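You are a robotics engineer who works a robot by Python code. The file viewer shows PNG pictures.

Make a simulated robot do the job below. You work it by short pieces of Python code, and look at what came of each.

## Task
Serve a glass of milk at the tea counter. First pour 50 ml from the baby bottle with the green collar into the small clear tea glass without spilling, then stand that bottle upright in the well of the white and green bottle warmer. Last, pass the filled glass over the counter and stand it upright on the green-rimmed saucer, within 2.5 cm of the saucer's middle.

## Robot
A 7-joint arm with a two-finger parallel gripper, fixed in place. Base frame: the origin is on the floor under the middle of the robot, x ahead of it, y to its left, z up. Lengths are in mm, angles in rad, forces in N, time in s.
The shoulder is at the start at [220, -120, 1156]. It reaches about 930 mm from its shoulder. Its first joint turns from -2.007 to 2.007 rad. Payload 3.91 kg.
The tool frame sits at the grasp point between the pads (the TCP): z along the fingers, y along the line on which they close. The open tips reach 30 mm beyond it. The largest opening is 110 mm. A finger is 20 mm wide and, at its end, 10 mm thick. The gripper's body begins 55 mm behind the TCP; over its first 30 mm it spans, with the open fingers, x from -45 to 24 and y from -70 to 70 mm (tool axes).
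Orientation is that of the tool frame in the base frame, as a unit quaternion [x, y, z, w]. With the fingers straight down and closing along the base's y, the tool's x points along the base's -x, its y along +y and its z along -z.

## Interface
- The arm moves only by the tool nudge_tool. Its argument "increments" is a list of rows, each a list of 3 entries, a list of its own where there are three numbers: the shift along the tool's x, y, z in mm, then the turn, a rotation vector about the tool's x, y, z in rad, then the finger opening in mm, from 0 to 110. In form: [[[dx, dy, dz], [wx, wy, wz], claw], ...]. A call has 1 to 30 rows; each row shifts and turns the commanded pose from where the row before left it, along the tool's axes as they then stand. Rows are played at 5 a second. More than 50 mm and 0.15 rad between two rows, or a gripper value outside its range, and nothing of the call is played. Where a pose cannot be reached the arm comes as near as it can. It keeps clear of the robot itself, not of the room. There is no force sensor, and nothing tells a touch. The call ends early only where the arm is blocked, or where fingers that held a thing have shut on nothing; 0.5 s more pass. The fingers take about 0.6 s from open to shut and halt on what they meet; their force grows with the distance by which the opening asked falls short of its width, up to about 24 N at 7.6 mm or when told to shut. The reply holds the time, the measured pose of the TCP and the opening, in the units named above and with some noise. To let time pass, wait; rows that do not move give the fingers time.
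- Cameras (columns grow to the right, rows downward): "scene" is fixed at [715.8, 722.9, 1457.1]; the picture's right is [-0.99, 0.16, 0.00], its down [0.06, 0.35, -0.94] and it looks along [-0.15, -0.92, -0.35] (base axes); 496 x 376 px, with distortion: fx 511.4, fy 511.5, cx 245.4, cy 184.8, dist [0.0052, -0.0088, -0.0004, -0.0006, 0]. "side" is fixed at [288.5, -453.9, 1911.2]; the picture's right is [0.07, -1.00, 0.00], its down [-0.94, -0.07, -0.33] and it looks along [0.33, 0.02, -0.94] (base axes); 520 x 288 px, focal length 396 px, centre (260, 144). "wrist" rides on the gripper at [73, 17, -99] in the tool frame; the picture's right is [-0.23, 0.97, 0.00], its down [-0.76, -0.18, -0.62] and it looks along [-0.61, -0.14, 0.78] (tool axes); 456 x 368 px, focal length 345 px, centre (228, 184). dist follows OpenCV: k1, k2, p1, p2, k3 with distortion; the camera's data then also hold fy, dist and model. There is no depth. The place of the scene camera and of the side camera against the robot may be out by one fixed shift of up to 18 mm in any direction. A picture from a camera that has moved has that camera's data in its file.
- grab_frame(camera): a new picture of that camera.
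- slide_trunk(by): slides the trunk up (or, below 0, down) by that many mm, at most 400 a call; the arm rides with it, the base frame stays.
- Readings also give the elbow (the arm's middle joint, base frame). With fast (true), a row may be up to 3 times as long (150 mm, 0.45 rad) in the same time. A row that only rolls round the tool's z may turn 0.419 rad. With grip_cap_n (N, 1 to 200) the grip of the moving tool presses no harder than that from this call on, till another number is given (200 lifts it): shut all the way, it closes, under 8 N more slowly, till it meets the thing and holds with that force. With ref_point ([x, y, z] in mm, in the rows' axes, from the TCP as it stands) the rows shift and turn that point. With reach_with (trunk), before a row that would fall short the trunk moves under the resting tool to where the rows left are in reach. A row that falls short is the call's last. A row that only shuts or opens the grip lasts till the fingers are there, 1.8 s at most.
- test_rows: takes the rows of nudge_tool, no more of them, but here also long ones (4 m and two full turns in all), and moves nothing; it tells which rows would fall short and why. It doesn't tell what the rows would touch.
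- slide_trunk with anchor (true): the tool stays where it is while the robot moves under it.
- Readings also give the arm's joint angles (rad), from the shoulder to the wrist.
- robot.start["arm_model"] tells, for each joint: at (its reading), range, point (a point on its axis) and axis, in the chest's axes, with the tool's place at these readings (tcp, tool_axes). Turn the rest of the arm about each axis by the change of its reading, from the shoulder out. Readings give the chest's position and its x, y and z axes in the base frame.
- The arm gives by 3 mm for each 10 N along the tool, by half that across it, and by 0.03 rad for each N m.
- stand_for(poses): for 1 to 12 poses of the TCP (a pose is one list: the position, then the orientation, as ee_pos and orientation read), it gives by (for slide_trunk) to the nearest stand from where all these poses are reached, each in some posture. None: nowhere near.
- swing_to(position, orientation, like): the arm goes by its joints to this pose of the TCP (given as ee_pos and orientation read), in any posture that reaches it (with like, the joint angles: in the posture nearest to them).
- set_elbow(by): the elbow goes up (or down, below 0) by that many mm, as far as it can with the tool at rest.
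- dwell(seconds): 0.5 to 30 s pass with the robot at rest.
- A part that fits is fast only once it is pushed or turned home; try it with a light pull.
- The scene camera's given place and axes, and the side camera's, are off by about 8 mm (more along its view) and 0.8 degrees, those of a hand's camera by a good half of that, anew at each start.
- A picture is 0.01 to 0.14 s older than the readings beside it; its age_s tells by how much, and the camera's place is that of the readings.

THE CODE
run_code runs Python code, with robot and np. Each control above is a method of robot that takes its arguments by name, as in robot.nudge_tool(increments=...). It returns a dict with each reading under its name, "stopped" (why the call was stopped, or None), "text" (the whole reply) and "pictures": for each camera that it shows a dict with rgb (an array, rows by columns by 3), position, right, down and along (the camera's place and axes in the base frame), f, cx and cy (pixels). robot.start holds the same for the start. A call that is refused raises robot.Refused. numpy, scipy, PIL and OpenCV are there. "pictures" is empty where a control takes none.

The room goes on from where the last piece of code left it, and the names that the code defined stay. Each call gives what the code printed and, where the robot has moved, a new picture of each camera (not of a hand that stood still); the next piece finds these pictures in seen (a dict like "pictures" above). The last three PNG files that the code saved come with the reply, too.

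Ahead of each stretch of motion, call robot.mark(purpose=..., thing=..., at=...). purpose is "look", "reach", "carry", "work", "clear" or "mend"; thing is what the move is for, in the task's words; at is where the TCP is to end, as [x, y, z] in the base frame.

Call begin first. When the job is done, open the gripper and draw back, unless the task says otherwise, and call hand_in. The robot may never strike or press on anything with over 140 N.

Request:
begin()

```text
The code runs in /workdir/runs/start0.
time_s: 0.0
ee_pos: [160.3, -523.2, 1225.6]
orientation: [0.0, 1.0, 0.0, 0.0]
grip_width: 109.8
joint angles: [1.442, 0.117, -0.304, 1.866, 0.038, 1.164, -1.758]
elbow: [219.1, -202.0, 1529.3]
trunk travel left (down, up): [-731.0, 259.0]
chest position: [220.0, -0.4, 1154.8]
chest axes: [[1.0, 0.0, -0.0004], [0.0, 1.0, 0.001], [0.0004, -0.001, 1.0]]
at 0 s; pictures: scene, wrist, side
```

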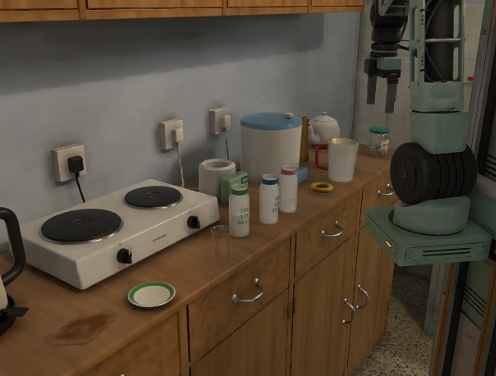

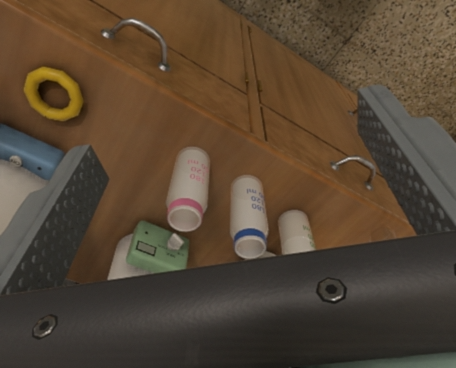

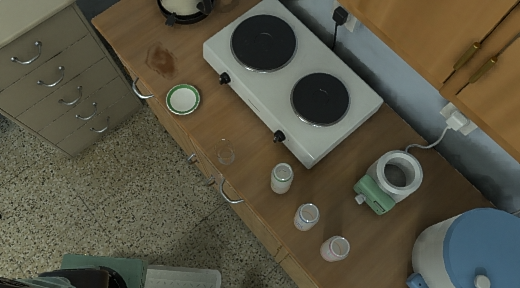

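```python
import numpy as np, cv2
from PIL import Image
s=robot.start
print(s.keys())
print(s['text'])
for k,v in s['pictures'].items():
    print(k,{a:b for a,b in v.items() if a!='rgb'})
print(s['arm_model'])
def up(rgb,name,f=3,box=None):
    im=Image.fromarray(rgb)
    if box: im=im.crop(box)
    im.resize((im.width*f,im.height*f),Image.LANCZOS).save(name)
for k,v in s['pictures'].items(): up(v['rgb'],k+'.png',3)
```

```text
dict_keys(['stopped', 'text', 'time_s', 'ee_pos', 'orientation', 'grip_width', 'joint angles', 'elbow', 'trunk travel left (down, up)', 'chest position', 'chest axes', 'pictures', 'arm_model'])
time_s: 0.0
ee_pos: [160.3, -523.2, 1225.6]
orientation: [0.0, 1.0, 0.0, 0.0]
grip_width: 109.8
joint angles: [1.442, 0.117, -0.304, 1.866, 0.038, 1.164, -1.758]
elbow: [219.1, -202.0, 1529.3]
trunk travel left (down, up): [-731.0, 259.0]
chest position: [220.0, -0.4, 1154.8]
chest axes: [[1.0, 0.0, -0.0004], [0.0, 1.0, 0.001], [0.0004, -0.001, 1.0]]
scene {'position': array([ 715.8,  722.9, 1457.1]), 'right': array([-0.9875,  0.1575,  0.    ]), 'down': array([ 0.0552,  0.346 , -0.9366]), 'along': array([-0.1475, -0.9249, -0.3504]), 'f': 511.4, 'cx': 245.4, 'cy': 184.8, 'fy': 511.5, 'dist': array([ 0.0052, -0.0088, -0.0004, -0.0006,  0.    ]), 'model': 'radial', 'age_s': 0.022}
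wrist {'position': array([  87.2, -505.9, 1322.8]), 'right': array([0.2281, 0.9736, 0.0011]), 'down': array([ 0.7613, -0.179 ,  0.6232]), 'along': array([ 0.607 , -0.1413, -0.7821]), 'f': 345.4, 'cx': 228.0, 'cy': 184.0, 'age_s': 0.041}
side {'position': array([ 288.5, -453.9, 1911.2]), 'right': array([ 0.0702, -0.9975,  0.    ]), 'down': array([-0.9418, -0.0663, -0.3297]), 'along': array([ 0.3288,  0.0231, -0.9441]), 'f': 395.6, 'cx': 260.0, 'cy': 144.0, 'age_s': 0.053}
{'at': [1.44094, 0.11746, -0.30404, 1.86593, 0.0384, 1.16379, -1.75807], 'range': [[-1.95477, 1.95477], [-0.31416, 2.70526], [-2.56563, 2.56563], [0.03491, 2.56563], [-2.86234, 2.86234], [-2.00713, 2.00713], [-3.00197, 3.00197]], 'point': [[-0.4, -119.0, -99.6], [-0.4, -118.9, 0.4], [1.3, -132.1, 114.1], [-1.4, -200.1, 375.2], [-21.3, -312.9, 367.3], [-60.6, -520.5, 276.4], [-60.6, -520.6, 206.4]], 'axis': [[0.0004, -0.001, -1.0], [0.9916, 0.1295, 0.0002], [0.0148, -0.1153, 0.9932], [0.9846, -0.1713, -0.0346], [-0.1709, -0.9026, -0.3951], [0.9825, -0.1863, 0.0006], [0.0005, -0.0009, -1.0]], 'slides': [False, False, False, False, False, False, False], 'tcp': [-60.5, -520.7, 71.4], 'tool_axes': [[-1.0, 0.0001, -0.0005], [0.0001, 1.0, -0.0009], [0.0005, -0.0009, -1.0]]}
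at 0 s; pictures: scene.png, wrist.png, side.png
```

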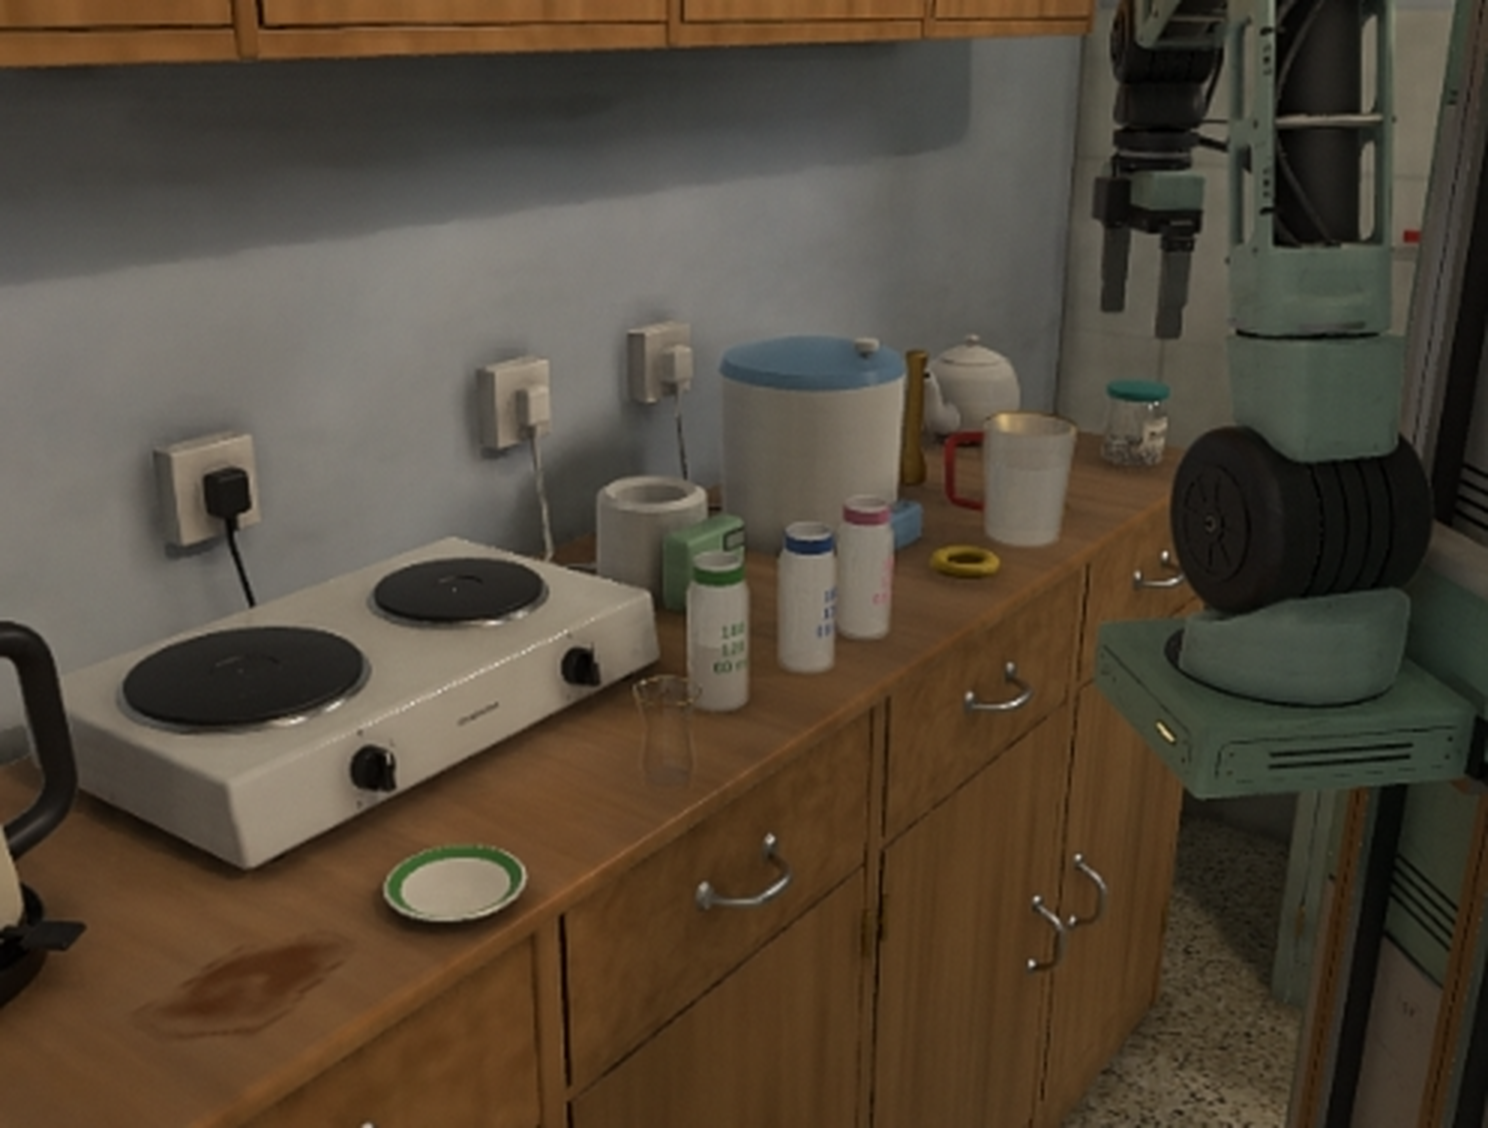

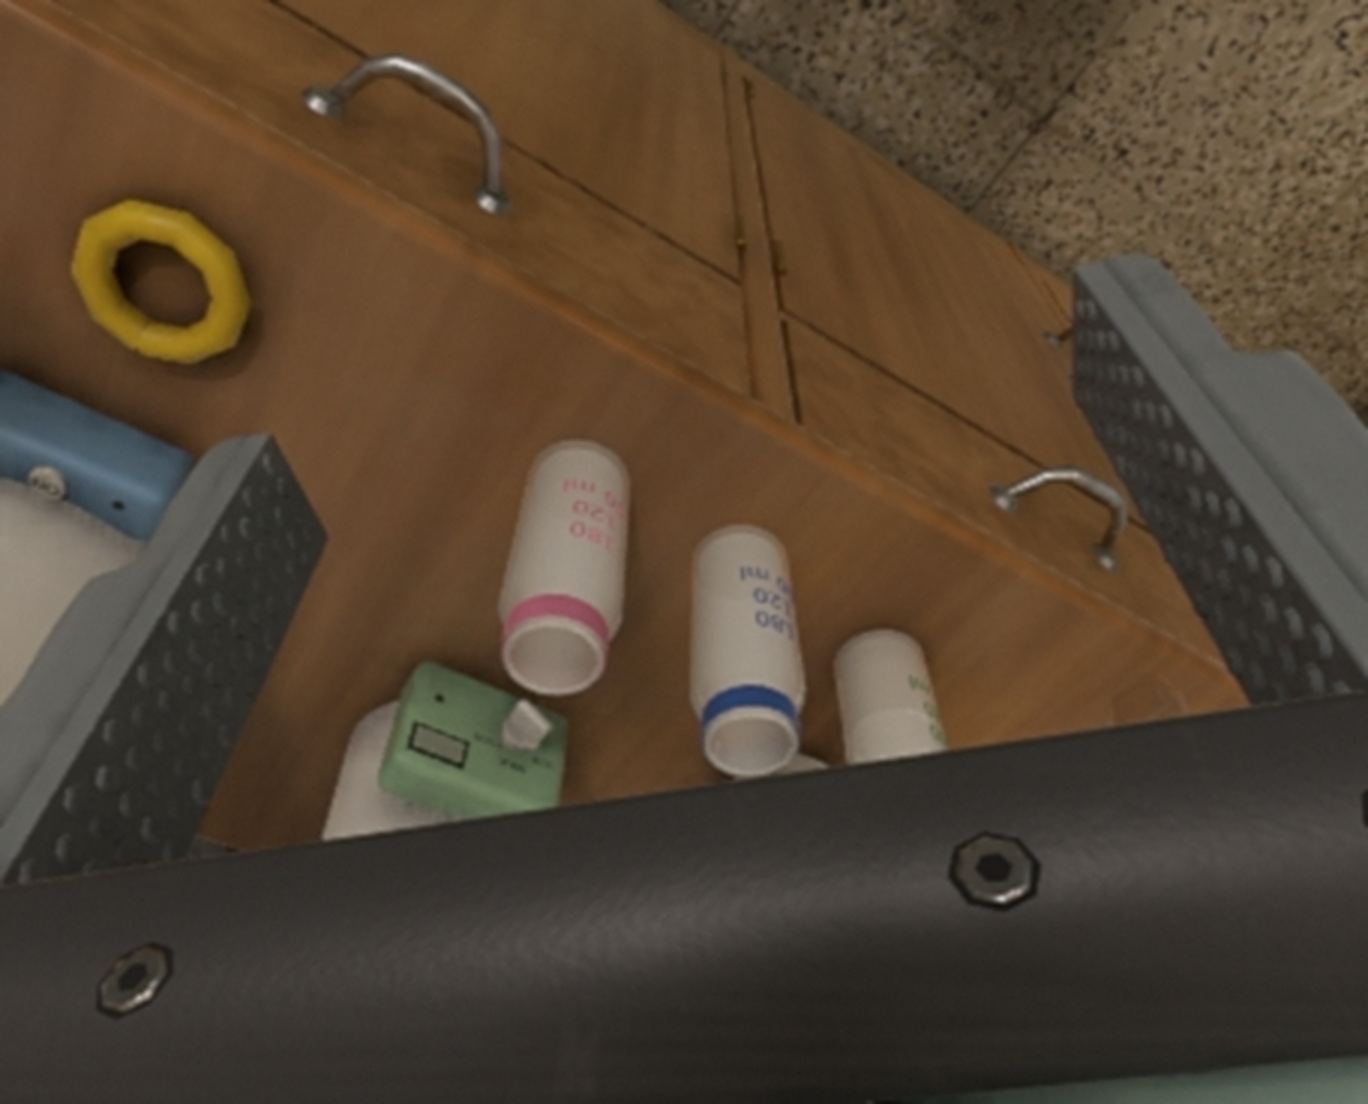

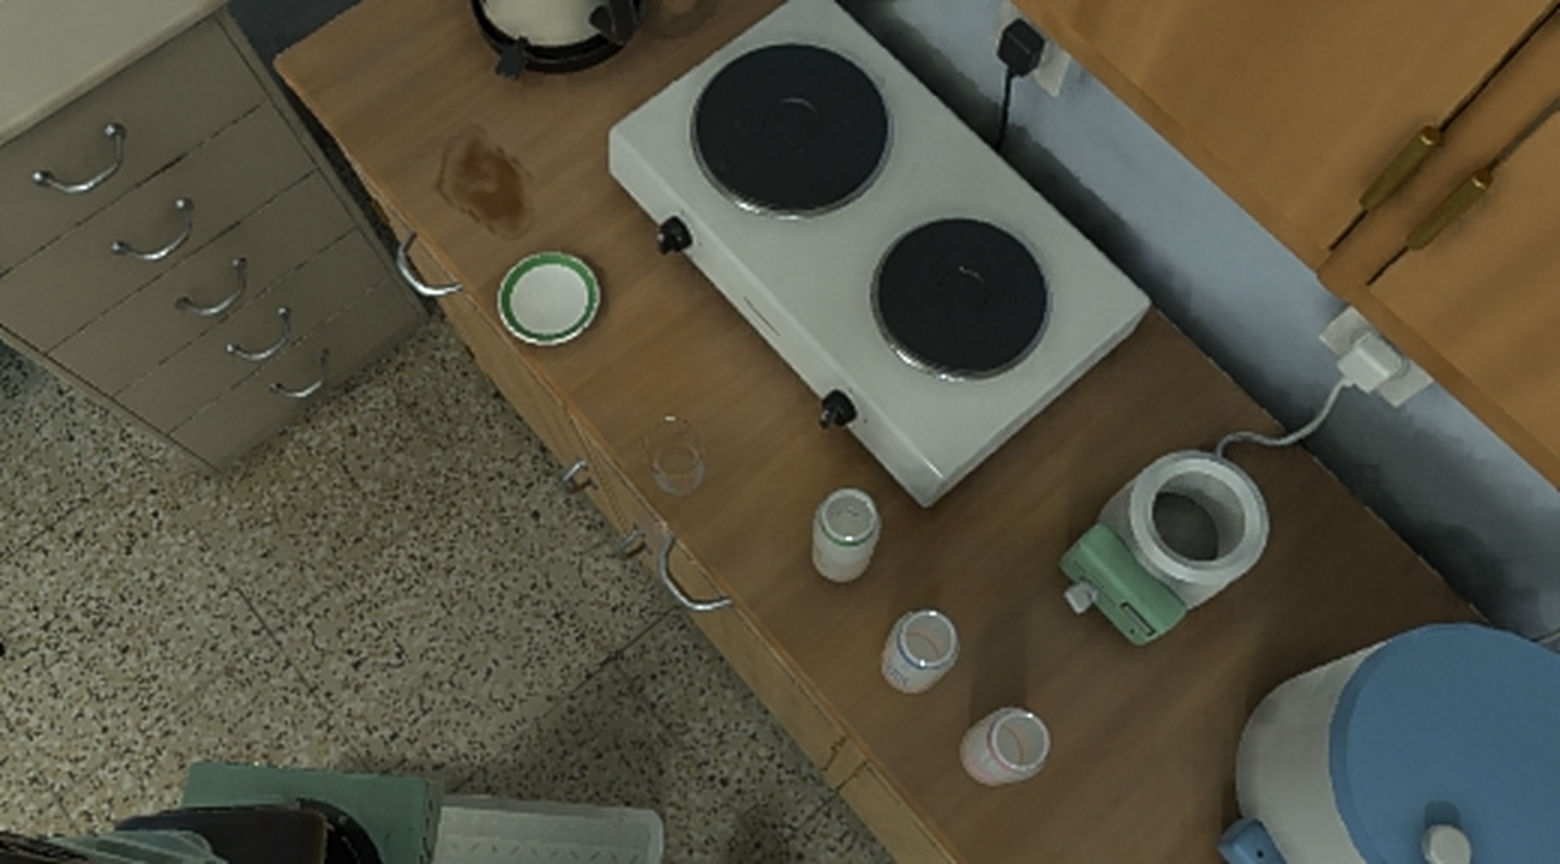

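```python
from scipy.spatial.transform import Rotation as Rot
from PIL import ImageDraw
def avg(cam,n=8):
    fr=[]
    for i in range(n):
        r=robot.grab_frame(camera=cam); p=r['pictures'][cam]; fr.append(p['rgb'].astype(float))
    p=dict(p); p['rgb']=np.clip(np.mean(fr,0)+0.5,0,255).astype(np.uint8); p['fl']=np.mean(fr,0)
    return p
def ray(c,u,v):
    x=(u-c['cx'])/c['f']; y=(v-c['cy'])/c.get('fy',c['f'])
    if 'dist' in c:
        K=np.array([[c['f'],0,c['cx']],[0,c['fy'],c['cy']],[0,0,1]])
        x,y=cv2.undistortPoints(np.array([[[u,v]]],float),K,np.array(c['dist']))[0,0]
    d=np.array(c['along'])+x*np.array(c['right'])+y*np.array(c['down'])
    return np.array(c['position']),d/np.linalg.norm(d)
def proj(c,P):
    P=np.atleast_2d(P)-np.array(c['position'])
    x=P@c['right']/(P@c['along']); y=P@c['down']/(P@c['along'])
    if 'dist' in c:
        k1,k2,p1,p2,k3=c['dist']; r2=x*x+y*y; s=1+k1*r2+k2*r2*r2+k3*r2**3
        x,y=x*s+2*p1*x*y+p2*(r2+2*x*x), y*s+p1*(r2+2*y*y)+2*p2*x*y
    return np.stack([c['cx']+c['f']*x,c['cy']+c.get('fy',c['f'])*y],-1)
def tri(*rs):
    A=np.zeros((3,3));b=np.zeros(3)
    for o,d in rs:
        M=np.eye(3)-np.outer(d,d);A+=M;b+=M@o
    P=np.linalg.solve(A,b)
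    return P.round(1),[round(float(np.linalg.norm(np.cross(P-o,d))),1) for o,d in rs]
def onz(r,z):
    o,d=r; return o+d*(z-o[2])/d[2]
def zoom(c,box,f=8,name=None,gain=1.0,curves=None,grid=10):
    rgb=c['rgb'] if isinstance(c,dict) else c
    im=Image.fromarray(np.clip(rgb*gain,0,255).astype(np.uint8)).crop(box)
    im=im.resize((im.width*f,im.height*f),Image.BICUBIC)
    d=ImageDraw.Draw(im)
    if grid:
        for x in range((box[0]//grid+1)*grid,box[2],grid):
            X=(x-box[0]+0.5)*f; d.line([X,0,X,8],fill=(255,255,0)); d.text((X+2,8),str(x),fill=(255,255,0))
            for y in range((box[1]//grid+1)*grid,box[3],grid):
                Y=(y-box[1]+0.5)*f; d.ellipse([X-1,Y-1,X+1,Y+1],fill=(255,255,0))
        for y in range((box[1]//grid+1)*grid,box[3],grid):
            Y=(y-box[1]+0.5)*f; d.line([0,Y,8,Y],fill=(255,255,0)); d.text((10,Y-5),str(y),fill=(255,255,0))
    if curves:
        for cv in curves:
            uv=proj(c,cv); pts=[((u-box[0]+0.5)*f,(v-box[1]+0.5)*f) for u,v in uv]
            d.line(pts,fill=(255,0,255),width=1)
    if name: im.save(name)
    return im
def hcat(ims,name):
    W=sum(i.width for i in ims);H=max(i.height for i in ims)
    o=Image.new('RGB',(W,H));x=0
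    for i in ims:o.paste(i,(x,0));x+=i.width
    o.save(name)
S0=avg('scene');D0=avg('side');W0=avg('wrist')
print(robot.grab_frame(camera='side')['text'])
zoom(S0,(190,150,310,275),10,'a.png',1.4)
zoom(D0,(200,125,360,275),8,'b.png',1.4)
zoom(D0,(340,135,440,225),10,'c.png',1.4)
```

```text
taken
at 0 s; pictures: a.png, b.png, c.png
```

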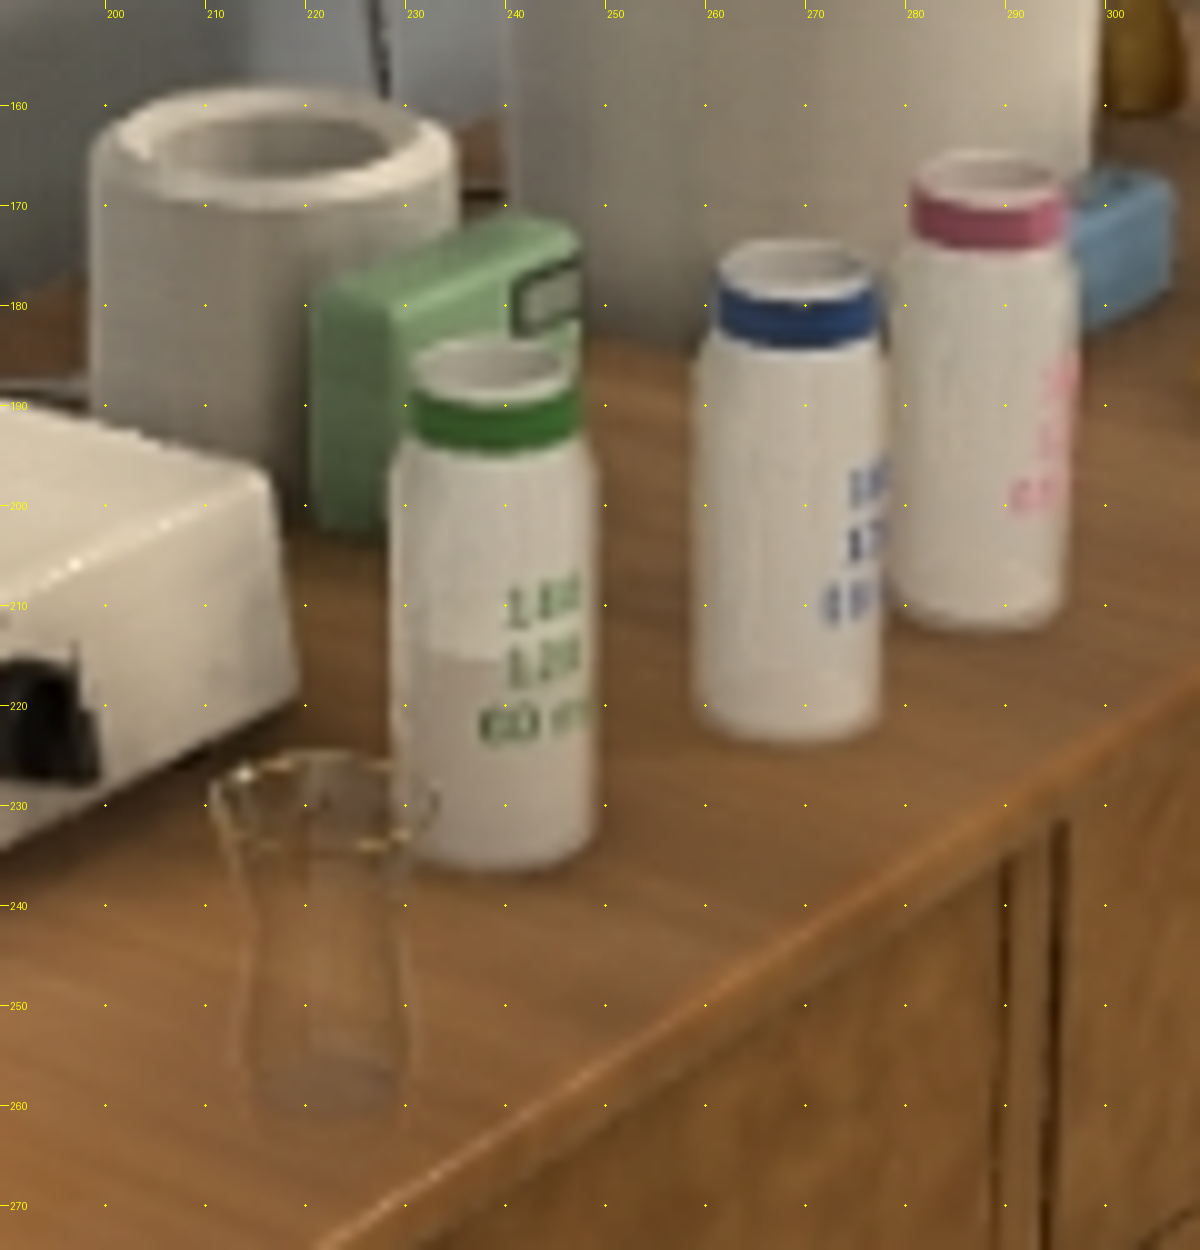

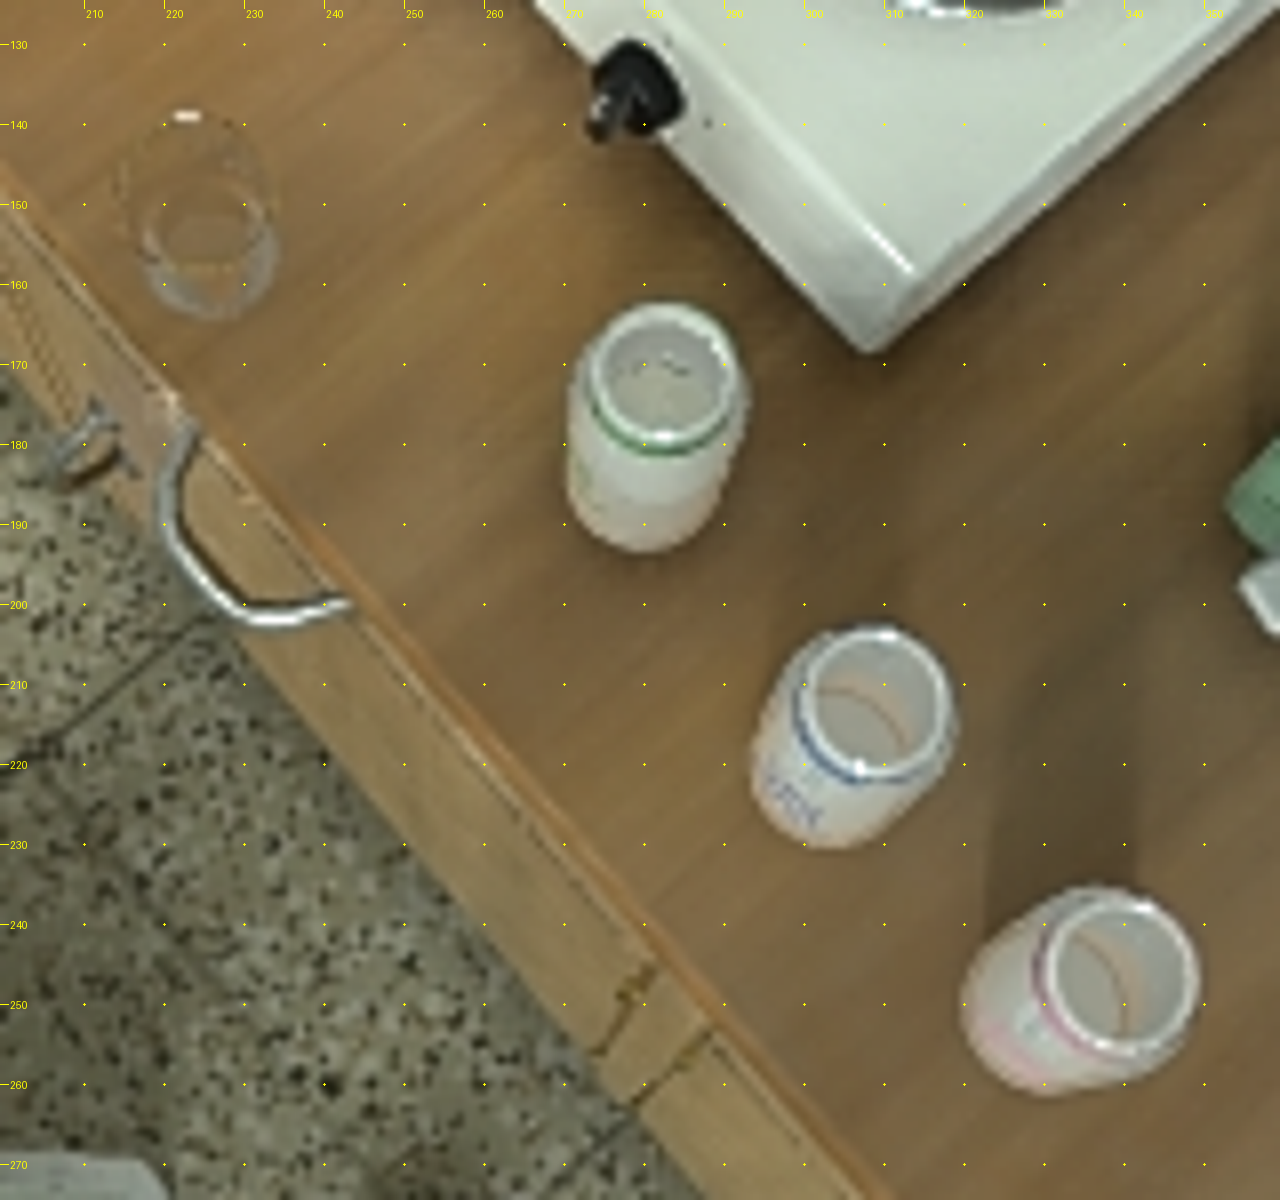

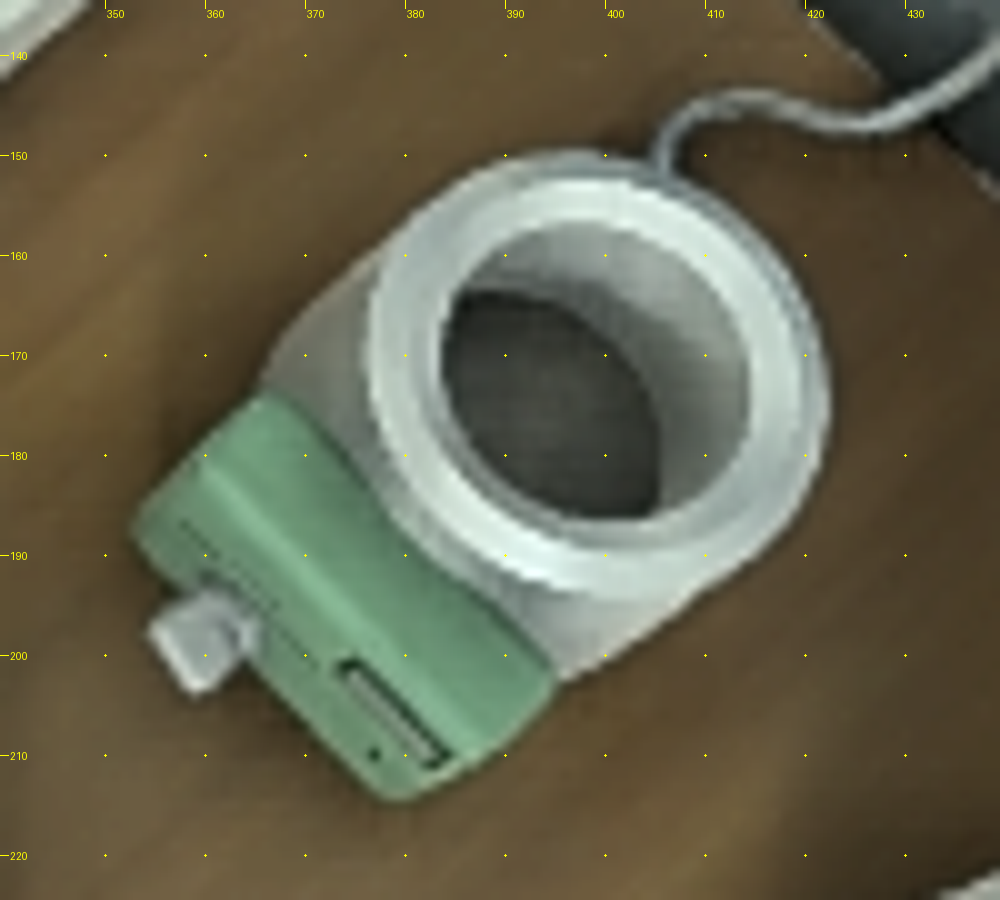

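```python
zoom(W0,(130,130,400,280),5,'a.png',1.5)
hcat([zoom(S0,(120,270,185,315),10,None,1.2),zoom(D0,(160,75,210,125),10,None,1.2)],'b.png')
zoom(S0,(350,30,420,125),12,'c.png',2)
pts={'gtop':((238.6,186.3),(282.3,171.0),None),
'btop':((269.2,176.3),(308.9,212.1),(249.7,246.3)),
'ptop':((288.3,167.0),(339.9,246.6),(184.2,218.3)),
'glasstop':((221.9,229.4),(223.6,148.2),None),
'glassbot':((222.3,259),(225.7,156.6),None),
'warm':((216.8,163.8),(398.5,172.8),None),
'gbot':((239,232.7),(279.9,184),None),
'bbot':((268.2,220.2),(302.9,221),None),
'pbot':((287,209.5),(329.6,251.4),None),
'saucer':((151.3,294),(182.5,99),None)}
for k,(a,b,c) in pts.items():
    print(k,tri(ray(S0,*a),ray(D0,*b)), (tri(ray(S0,*a),ray(D0,*b),ray(W0,*c)),tri(ray(S0,*a),ray(W0,*c)),tri(ray(D0,*b),ray(W0,*c))) if c else '')
```

```text
gtop (array([ 541.5, -489.2,  995.3]), [1.4, 1.4]) 
btop (array([ 447.9, -555.8,  993.8]), [1.3, 1.3]) ((array([ 449.1, -557. ,  997.1]), [4.6, 1.3, 5.5]), (array([ 449.4, -558.1,  996.9]), [5.0, 5.0]), (array([ 447.2, -557.1, 1004.9]), [2.1, 2.1]))
ptop (array([ 376.3, -628.3,  992.3]), [0.3, 0.3]) ((array([ 377.7, -629.5,  995.7]), [4.0, 2.2, 5.7]), (array([ 378.6, -631.2,  995.2]), [4.8, 4.8]), (array([ 374.8, -627.9, 1006.1]), [2.1, 2.1]))
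glasstop (array([ 603.3, -337.7,  949.9]), [2.0, 2.0]) 
glassbot (array([ 604.1, -336.6,  873.8]), [2.4, 2.4]) 
warm (array([ 566.7, -777.7,  963.5]), [0.6, 0.6]) 
gbot (array([ 541.1, -489.7,  863.7]), [1.5, 1.5]) 
bbot (array([ 447.5, -555.7,  863.2]), [0.2, 0.2]) 
pbot (array([ 375.8, -627.3,  860.4]), [0.4, 0.4]) 
saucer (array([ 765.4, -197.3,  882.6]), [1.9, 1.9])
at 0 s; pictures: a.png, b.png, c.png
```

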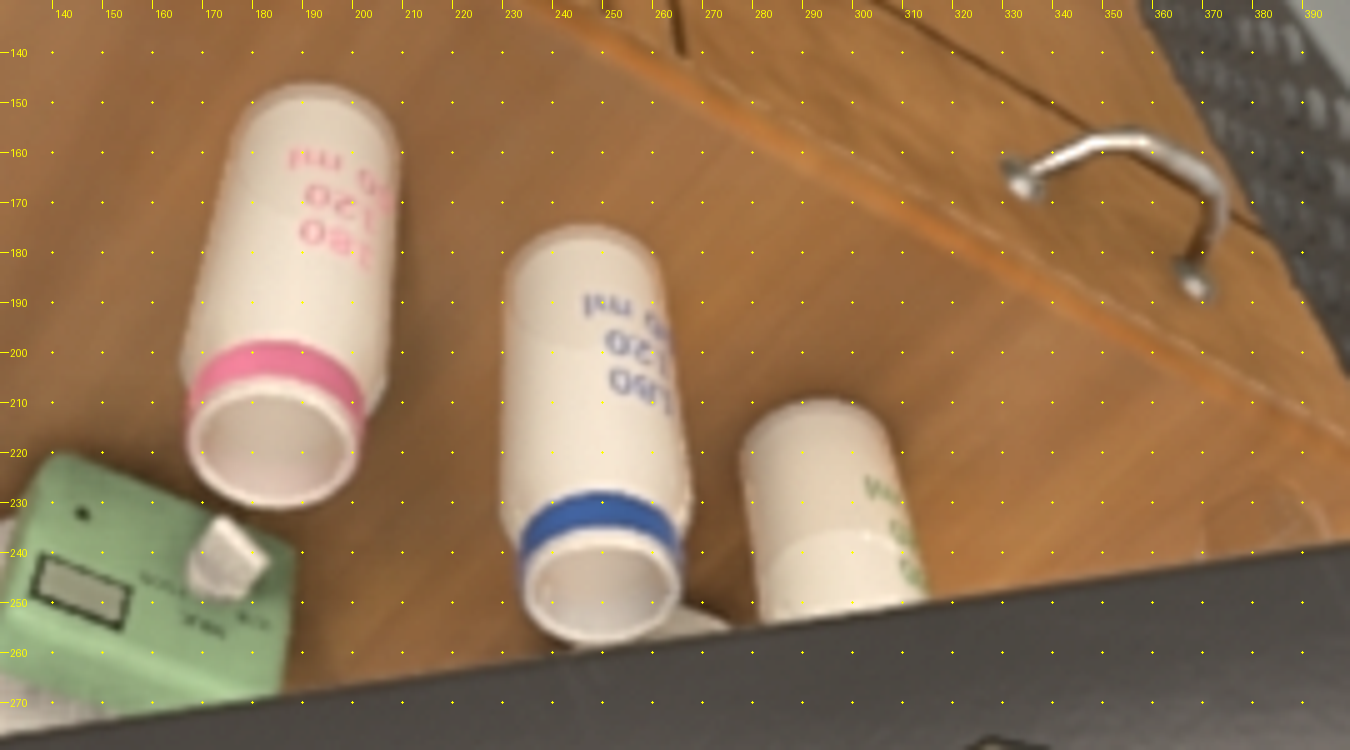

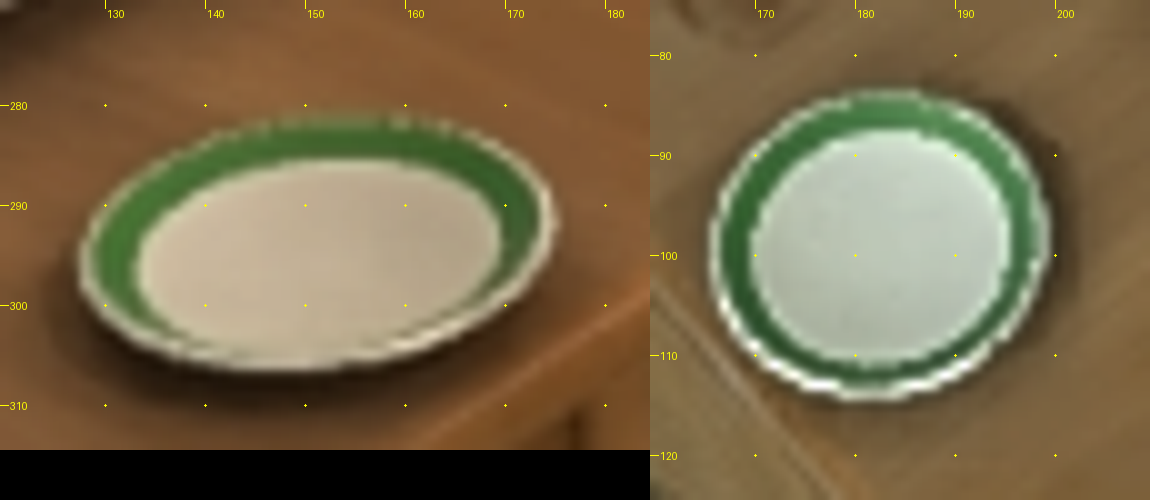

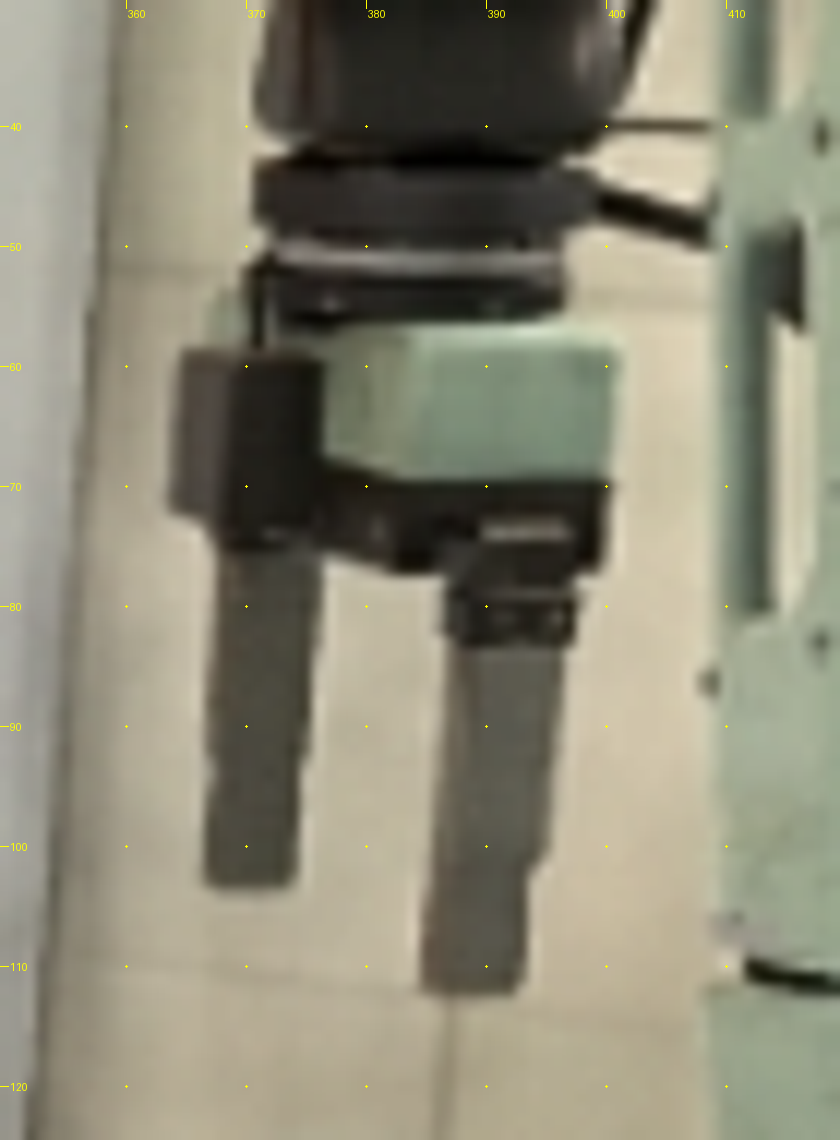

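```python
am=s['arm_model']
AX=np.array(am['axis']);PT=np.array(am['point']);Q0=np.array(am['at']);RG=np.array(am['range'])
def fk(q,chest=np.array([220,-0.4,1154.8])):
    R=np.eye(3);t=np.zeros(3);ax=[];pt=[]
    for i in range(7):
        ax.append(R@AX[i]);pt.append(R@PT[i]+t+chest)
        Ri=Rot.from_rotvec(AX[i]/np.linalg.norm(AX[i])*(q[i]-Q0[i])).as_matrix()
        t=t+R@(PT[i]-Ri@PT[i]);R=R@Ri
    return R@np.array(am['tcp'])+t+chest, R@np.array(am['tool_axes']).T, np.array(ax),np.array(pt)
def ik(q,P,R,chest=np.array([220,-0.4,1154.8]),n=30):
    q=np.array(q,float)
    for _ in range(n):
        p,r,ax,pt=fk(q,chest)
        e=np.r_[(P-p)/300,Rot.from_matrix(R@r.T).as_rotvec()]
        if np.linalg.norm(e)<1e-4:break
        J=np.vstack([np.cross(ax,p-pt).T/300,ax.T])
        q=np.clip(q+J.T@np.linalg.solve(J@J.T+1e-3*np.eye(6),e),RG[:,0],RG[:,1])
    return q,np.linalg.norm(e)
d2r=np.pi/180
def hand(az,p,camup=False):
    az*=d2r;p*=d2r
    z=np.array([np.cos(az)*np.cos(p),np.sin(az)*np.cos(p),-np.sin(p)])
    x=np.array([np.cos(az)*np.sin(p),np.sin(az)*np.sin(p),np.cos(p)])*(1 if camup else -1)
    return np.stack([x,np.cross(z,x),z],1)
def tilt(azl,th):
    return Rot.from_rotvec(np.array([-np.sin(azl*d2r),np.cos(azl*d2r),0])*th*d2r).as_matrix()
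def rows_from(P0,R0,poses):
    rows=[]
    for P,R,g in poses:
        rows.append([(R0.T@(np.array(P)-P0)).tolist(),Rot.from_matrix(R0.T@R).as_rotvec().tolist(),float(g)]);P0=np.array(P,float);R0=R
    return rows
Pc=np.array(s['ee_pos']);Rc=Rot.from_quat(s['orientation']).as_matrix()
print(proj(S0,[[160.3,-583.2,1195.6],[160.3,-463.2,1195.6]]))
B=np.array([541.3,-489.4,863.]);G=np.array([603.5,-337.3,865.]);Wm=np.array([566.7,-777.7,896.]);Sa=np.array([765.4,-197.3,872.])
Z=np.array([0,0,1.])
def seq(camup,p,psi):
    Rg=hand(-49,p,camup);Pg=B+97*Z
    out=[(Pg-90*Rg[:,2],Rg,90),(Pg,Rg,90),(Pg+40*Z,Rg,90)]
    azl=10
    for th in (30,60,84):
        T=tilt(azl,th);R=T@hand(azl-psi,p,camup)
        el=np.array([np.cos(azl*d2r),np.sin(azl*d2r),0])
        lip=G+105*Z-6*el+(84-th)*(1.0*Z-0.6*el)
        out.append((lip-T@(35*Z+20*el),R,90))
    Rw=hand(-60,p,camup)
    out+=[(Pg+140*Z,Rg,90),(Wm+200*Z,Rw,90),(Wm+97*Z,Rw,90),(Wm+120*Z-90*Rw[:,2],Rw,90)]
    R2=hand(-5,35,camup)
    out+=[(G+50*Z-100*R2[:,2],R2,90),(G+50*Z,R2,90),(Sa+70*Z,R2,90),(Sa+50*Z-90*R2[:,2],R2,90)]
    return out
def sim(q,P0,R0,poses,chest=np.array([220,-0.4,1154.8]),n=10):
    for P,R,g in poses:
        w=Rot.from_matrix(R0.T@R).as_rotvec()
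        for t in np.linspace(0,1,n+1)[1:]:
            q,e=ik(q,P0+(P-P0)*t,R0@Rot.from_rotvec(w*t).as_matrix(),chest)
        pt=fk(q,chest)[3]
        print(np.round(P),q.round(2),round(e,3),'elb',pt[3].round(),'wr',pt[5].round());P0,R0=P,R
for cu,p in ((False,30),(True,22)):
    ps=seq(cu,p,45);sim(s['joint angles'],Pc,Rc,ps)
    try: print(robot.test_rows(increments=rows_from(Pc,Rc,ps))['text'])
    except Exception as e: print(e)
for n,a,b in [('hp corner top',(216,197),(313.5,158.5)),('hp corner bot',(219.3,219.5),(308,168.5)),('hp L top',(77,260),(204,43))]:
    print(n,tri(ray(S0,*a),ray(D0,*b)))
print('edge',onz(ray(D0,203,152),863),onz(ray(D0,310,273),863))
```

```text
[[372.30907524  96.77404376]
 [391.0004106  105.80316517]]
[ 490. -431. 1005.] [ 0.28  0.7  -0.61  2.57  2.86  1.22 -2.74] 0.298 elb [ 474. -215. 1426.] wr [ 405. -325. 1111.]
[ 541. -489.  960.] [-0.17  1.46 -1.18  2.43  2.86  1.28 -1.8 ] 0.052 elb [ 601.  -91. 1184.] wr [ 425. -355. 1063.]
[ 541. -489. 1000.] [-0.2   1.41 -1.3   2.45  2.78  1.28 -1.75] 0.0 elb [ 598.  -81. 1205.] wr [ 425. -355. 1103.]
[ 531. -350. 1004.] [-0.68  1.36 -1.48  2.57  2.26  1.   -1.81] 0.111 elb [ 534.   87. 1230.] wr [ 473. -240. 1156.]
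[ 544. -348.  994.] [-0.76  1.38 -1.46  2.37  1.51  0.68 -1.36] 0.0 elb [ 518.  112. 1223.] wr [ 548. -220. 1154.]
[ 561. -345.  986.] [-0.76  1.6  -1.5   2.13  1.02  0.89 -1.04] 0.0 elb [ 521.  117. 1140.] wr [ 627. -206. 1122.]
[ 541. -489. 1100.] [-0.26  1.08 -1.49  2.46  2.47  1.11 -1.82] 0.0 elb [ 556.  -69. 1333.] wr [ 425. -355. 1203.]
[ 567. -778. 1096.] [ 0.41  1.23 -1.28  1.55  2.3   0.79 -1.42] 0.0 elb [ 538. -297. 1274.] wr [ 478. -624. 1198.]
[ 567. -778.  993.] [ 0.43  1.41 -1.21  1.54  2.56  0.8  -1.55] 0.0 elb [ 549. -309. 1204.] wr [ 478. -624. 1095.]
[ 528. -710. 1061.] [ 0.28  1.25 -1.31  1.87  2.49  0.94 -1.62] 0.0 elb [ 561. -255. 1266.] wr [ 439. -556. 1163.]
[ 522. -330.  972.] [-0.11  1.35 -1.17  2.57  2.41  1.97 -2.47] 0.15 elb [ 597. -115. 1223.] wr [ 381. -338. 1084.]
[ 604. -337.  915.] [-0.19  1.37 -1.    2.44  2.63  1.71 -2.35] 0.0 elb [ 597.  -80. 1210.] wr [ 436. -323. 1033.]
[ 765. -197.  942.] [-0.62  1.17 -0.95  2.2   2.76  1.04 -2.13] 0.0 elb [ 531.   65. 1284.] wr [ 598. -183. 1060.]
[ 692. -191.  974.] [-0.69  1.08 -1.01  2.45  2.75  1.17 -2.19] 0.0 elb [ 506.   77. 1318.] wr [ 525. -176. 1091.]
would fall short: row 1, 2, 3, 4, 5, 11, 12 (row 1: joint 4 at its end (1 is at the shoulder); short by 148.0 mm and 0.471 rad; another posture of the arm reaches the last pose; with reach_with the robot looks for a place from which the rows are in reach)
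[ 487. -426.  994.] [ 0.89  0.75  0.04  2.57 -2.86  1.54 -0.  ] 0.427 elb [ 403. -342. 1408.] wr [ 395. -320. 1068.]
[ 541. -489.  960.] [ 0.16  1.08 -0.73  2.46 -2.86  1.36  0.68] 0.336 elb [ 561. -201. 1310.] wr [ 412. -340. 1038.]
[ 541. -489. 1000.] [ 1.43  0.85  0.63  2.49 -2.86  1.27 -0.49] 0.256 elb [ 286. -421. 1383.] wr [ 415. -342. 1078.]
[ 531. -350. 1004.] [ 1.44  0.84  1.08  2.57 -2.45  1.26 -1.18] 0.227 elb [ 291. -409. 1396.] wr [ 463. -258. 1144.]
[ 544. -348.  994.] [ 1.15  0.78  0.99  2.46 -1.85  1.23 -1.69] 0.0 elb [ 364. -364. 1413.] wr [ 520. -216. 1149.]
[ 561. -345.  986.] [ 0.93  0.87  0.89  2.22 -1.54  1.45 -2.08] 0.0 elb [ 427. -349. 1382.] wr [ 599. -202. 1128.]
[ 541. -489. 1100.] [ 1.87  0.84  1.23  2.5  -2.78  1.08 -0.9 ] 0.0 elb [ 168. -410. 1401.] wr [ 417. -346. 1177.]
[ 567. -778. 1096.] [ 1.69  1.04  0.95  1.61 -2.66  0.58 -1.16] 0.0 elb [ 211. -461. 1330.] wr [ 472. -613. 1173.]
[ 567. -778.  993.] [ 1.72  1.32  1.02  1.58 -2.86  0.69 -1.19] 0.02 elb [ 197. -494. 1232.] wr [ 472. -613. 1070.]
[ 525. -705. 1050.] [ 1.89  1.17  1.13  1.94 -2.82  0.84 -1.19] 0.0 elb [ 140. -469. 1290.] wr [ 430. -541. 1127.]
[ 522. -330.  972.] [ 1.95  1.35  1.17  2.57 -2.86  0.68 -1.72] 0.137 elb [ 111. -481. 1224.] wr [ 385. -334. 1085.]
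[ 604. -337.  915.] [ 1.82  1.6   1.14  2.44 -2.86  0.77 -1.87] 0.0 elb [ 159. -497. 1127.] wr [ 436. -323. 1033.]
[ 765. -197.  942.] [ 1.18  1.69  1.36  2.2  -2.74  1.16 -1.75] 0.0 elb [ 398. -455. 1102.] wr [ 598. -183. 1060.]
[ 692. -191.  974.] [ 1.29  1.65  1.38  2.45 -2.72  1.29 -1.7 ] 0.0 elb [ 361. -474. 1119.] wr [ 525. -176. 1091.]
would fall short: row 1, 2, 3, 4, 5, 6, 11, 12 (row 1: joint 4 at its end (1 is at the shoulder); short by 223.0 mm and 1.326 rad; another posture of the arm reaches the last pose; with reach_with the robot looks for a place from which the rows are in reach)
hp corner top (array([ 594.2, -569.3,  938.2]), [3.4, 3.4])
hp corner bot (array([ 586.2, -563.1,  872.8]), [2.6, 2.6])
hp L top (array([ 913.1, -250.4,  945.7]), [2.8, 2.8])
edge [ 618.84619404 -271.45757291  863.        ] [ 318.96476979 -578.08976604  863.        ]
at 0 s; pictures: scene, wrist, side
```

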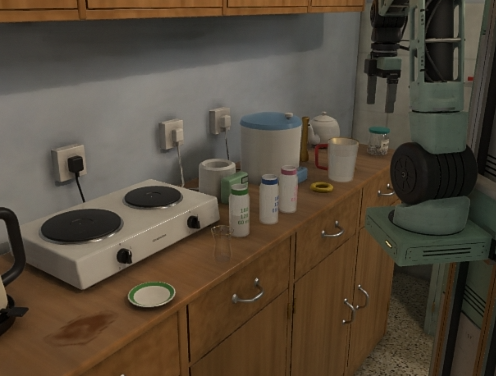

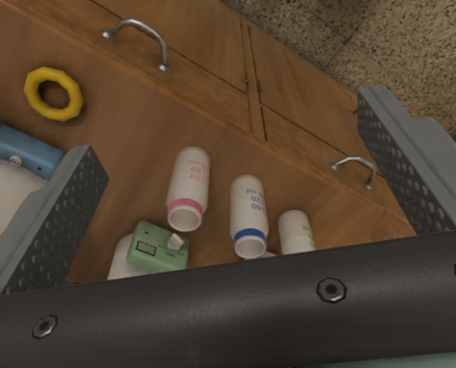

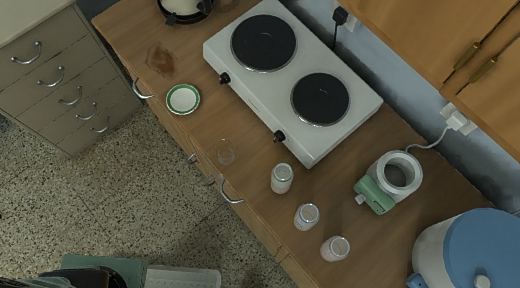

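```python
def box(x,y,z,st=2.):
    g=[np.linspace(a,b,int(abs(b-a)/st)+2) for a,b in (x,y,z)]
    X=np.stack(np.meshgrid(*g,indexing='ij'),-1);m=np.ones(X.shape[:3],bool);m[1:-1,1:-1,1:-1]=False
    return X[m]
def rev(prof,st=1.5,n=120):
    prof=np.array(prof,float);o=[]
    for a,b in zip(prof[:-1],prof[1:]):
        for t in np.linspace(0,1,int(np.linalg.norm(b-a)/st)+2):
            r,h=a+(b-a)*t;an=np.linspace(0,2*np.pi,n,endpoint=False)
            o.append(np.stack([r*np.cos(an),r*np.sin(an),h+0*an],1))
    return np.vstack(o)
def grip_pts(w,st=2.):
    f=[box((-10,10),(sg*w/2,sg*(w/2+10)),(0,30),st/2) for sg in(1,-1)]+[box((-11,11),(sg*w/2,sg*(w/2+18)),(-55,3),st/2) for sg in(1,-1)]
    return np.vstack(f),np.vstack([box((-45,24),(-70,70),(-120,-55),st),box((-40,40),(-40,40),(-250,-120),st)])
BP=[(0,0),(26.5,0),(26.5,108),(21.5,116),(21.5,128),(20.5,132),(19,132)]
GP=[(0,0),(18,0),(21,20),(18,52),(26,85)]
from scipy.spatial import cKDTree
def render(c,objs,size):
    im=np.zeros((size[1],size[0],3),np.uint8)
    P=np.vstack([o for o,_ in objs]);C=np.vstack([np.tile(cc,(len(o),1)) for o,cc in objs])
    d=(P-c['position'])@c['along'];m=d>15;P,C,d=P[m],C[m],d[m]
    uv=proj(c,P).round().astype(int)
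    m=(uv[:,0]>-5)&(uv[:,0]<size[0]+5)&(uv[:,1]>-5)&(uv[:,1]<size[1]+5);uv,C,d=uv[m],C[m],d[m]
    for i in np.argsort(-d): cv2.circle(im,tuple(map(int,uv[i])),int(c['f']*1.2/d[i]),tuple(map(int,C[i])),-1)
    return im
Rc0=Rc.copy();WC={k:Rc0.T@np.array(W0[k]) for k in('right','down','along')};WC['position']=Rc0.T@(W0['position']-Pc)
def wcam(P,R):
    c={k:R@WC[k] for k in('right','down','along')};c['position']=P+R@WC['position'];c.update(f=345.4,cx=228,cy=184);return c
print(WC)
bp=rev(BP);gp=rev(GP)+G;fp,hp=grip_pts(52)
ims=[]
for p,psi,cu in((28,45,False),(28,62,False),(28,80,False),(22,45,True)):
    azl=50;el=np.array([np.cos(azl*d2r),np.sin(azl*d2r),0])
    for th in (72,84):
        T=tilt(azl,th);R=T@hand(azl-psi,p,cu);lip=G+(85+18)*Z-8*el
        Bb=lip-T@(132*Z+20*el);P=Bb+T@(95*Z)-6*R[:,2]
        kd=cKDTree(gp);o=[bp@T.T+Bb,fp@R.T+P,hp@R.T+P]
        print(p,psi,th,[kd.query(x)[0].min().round(1) for x in o])
    objs=[(o[0],(230,230,230)),(o[1],(90,120,120)),(o[2],(60,60,60)),(gp,(200,150,0))]
    a=Image.fromarray(render(wcam(P,R),objs,(456,368))).resize((380,307))
    b=Image.fromarray(render(D0,objs,(520,288))).crop((170,100,290,220)).resize((380,380))
    c=Image.fromarray(render(S0,objs,(496,376))).crop((160,150,280,270)).resize((380,380))
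    o=Image.new('RGB',(380,1067));o.paste(a,(0,0));o.paste(b,(0,307));o.paste(c,(0,687));ims.append(o)
hcat(ims,'a.png')
```

```text
{'right': array([-0.2281,  0.9736, -0.0011]), 'down': array([-0.7613, -0.179 , -0.6232]), 'along': array([-0.607 , -0.1413,  0.7821]), 'position': array([ 73.1,  17.3, -97.2])}
28 45 72 [np.float64(5.3), np.float64(11.7), np.float64(50.0)]
28 45 84 [np.float64(10.4), np.float64(15.6), np.float64(46.5)]
28 62 72 [np.float64(5.3), np.float64(6.3), np.float64(37.2)]
28 62 84 [np.float64(10.4), np.float64(9.8), np.float64(33.9)]
28 80 72 [np.float64(5.3), np.float64(1.3), np.float64(23.9)]
28 80 84 [np.float64(10.4), np.float64(4.2), np.float64(21.3)]
22 45 72 [np.float64(5.3), np.float64(10.7), np.float64(57.4)]
22 45 84 [np.float64(10.4), np.float64(14.6), np.float64(56.6)]
at 0 s; pictures: a.png
```

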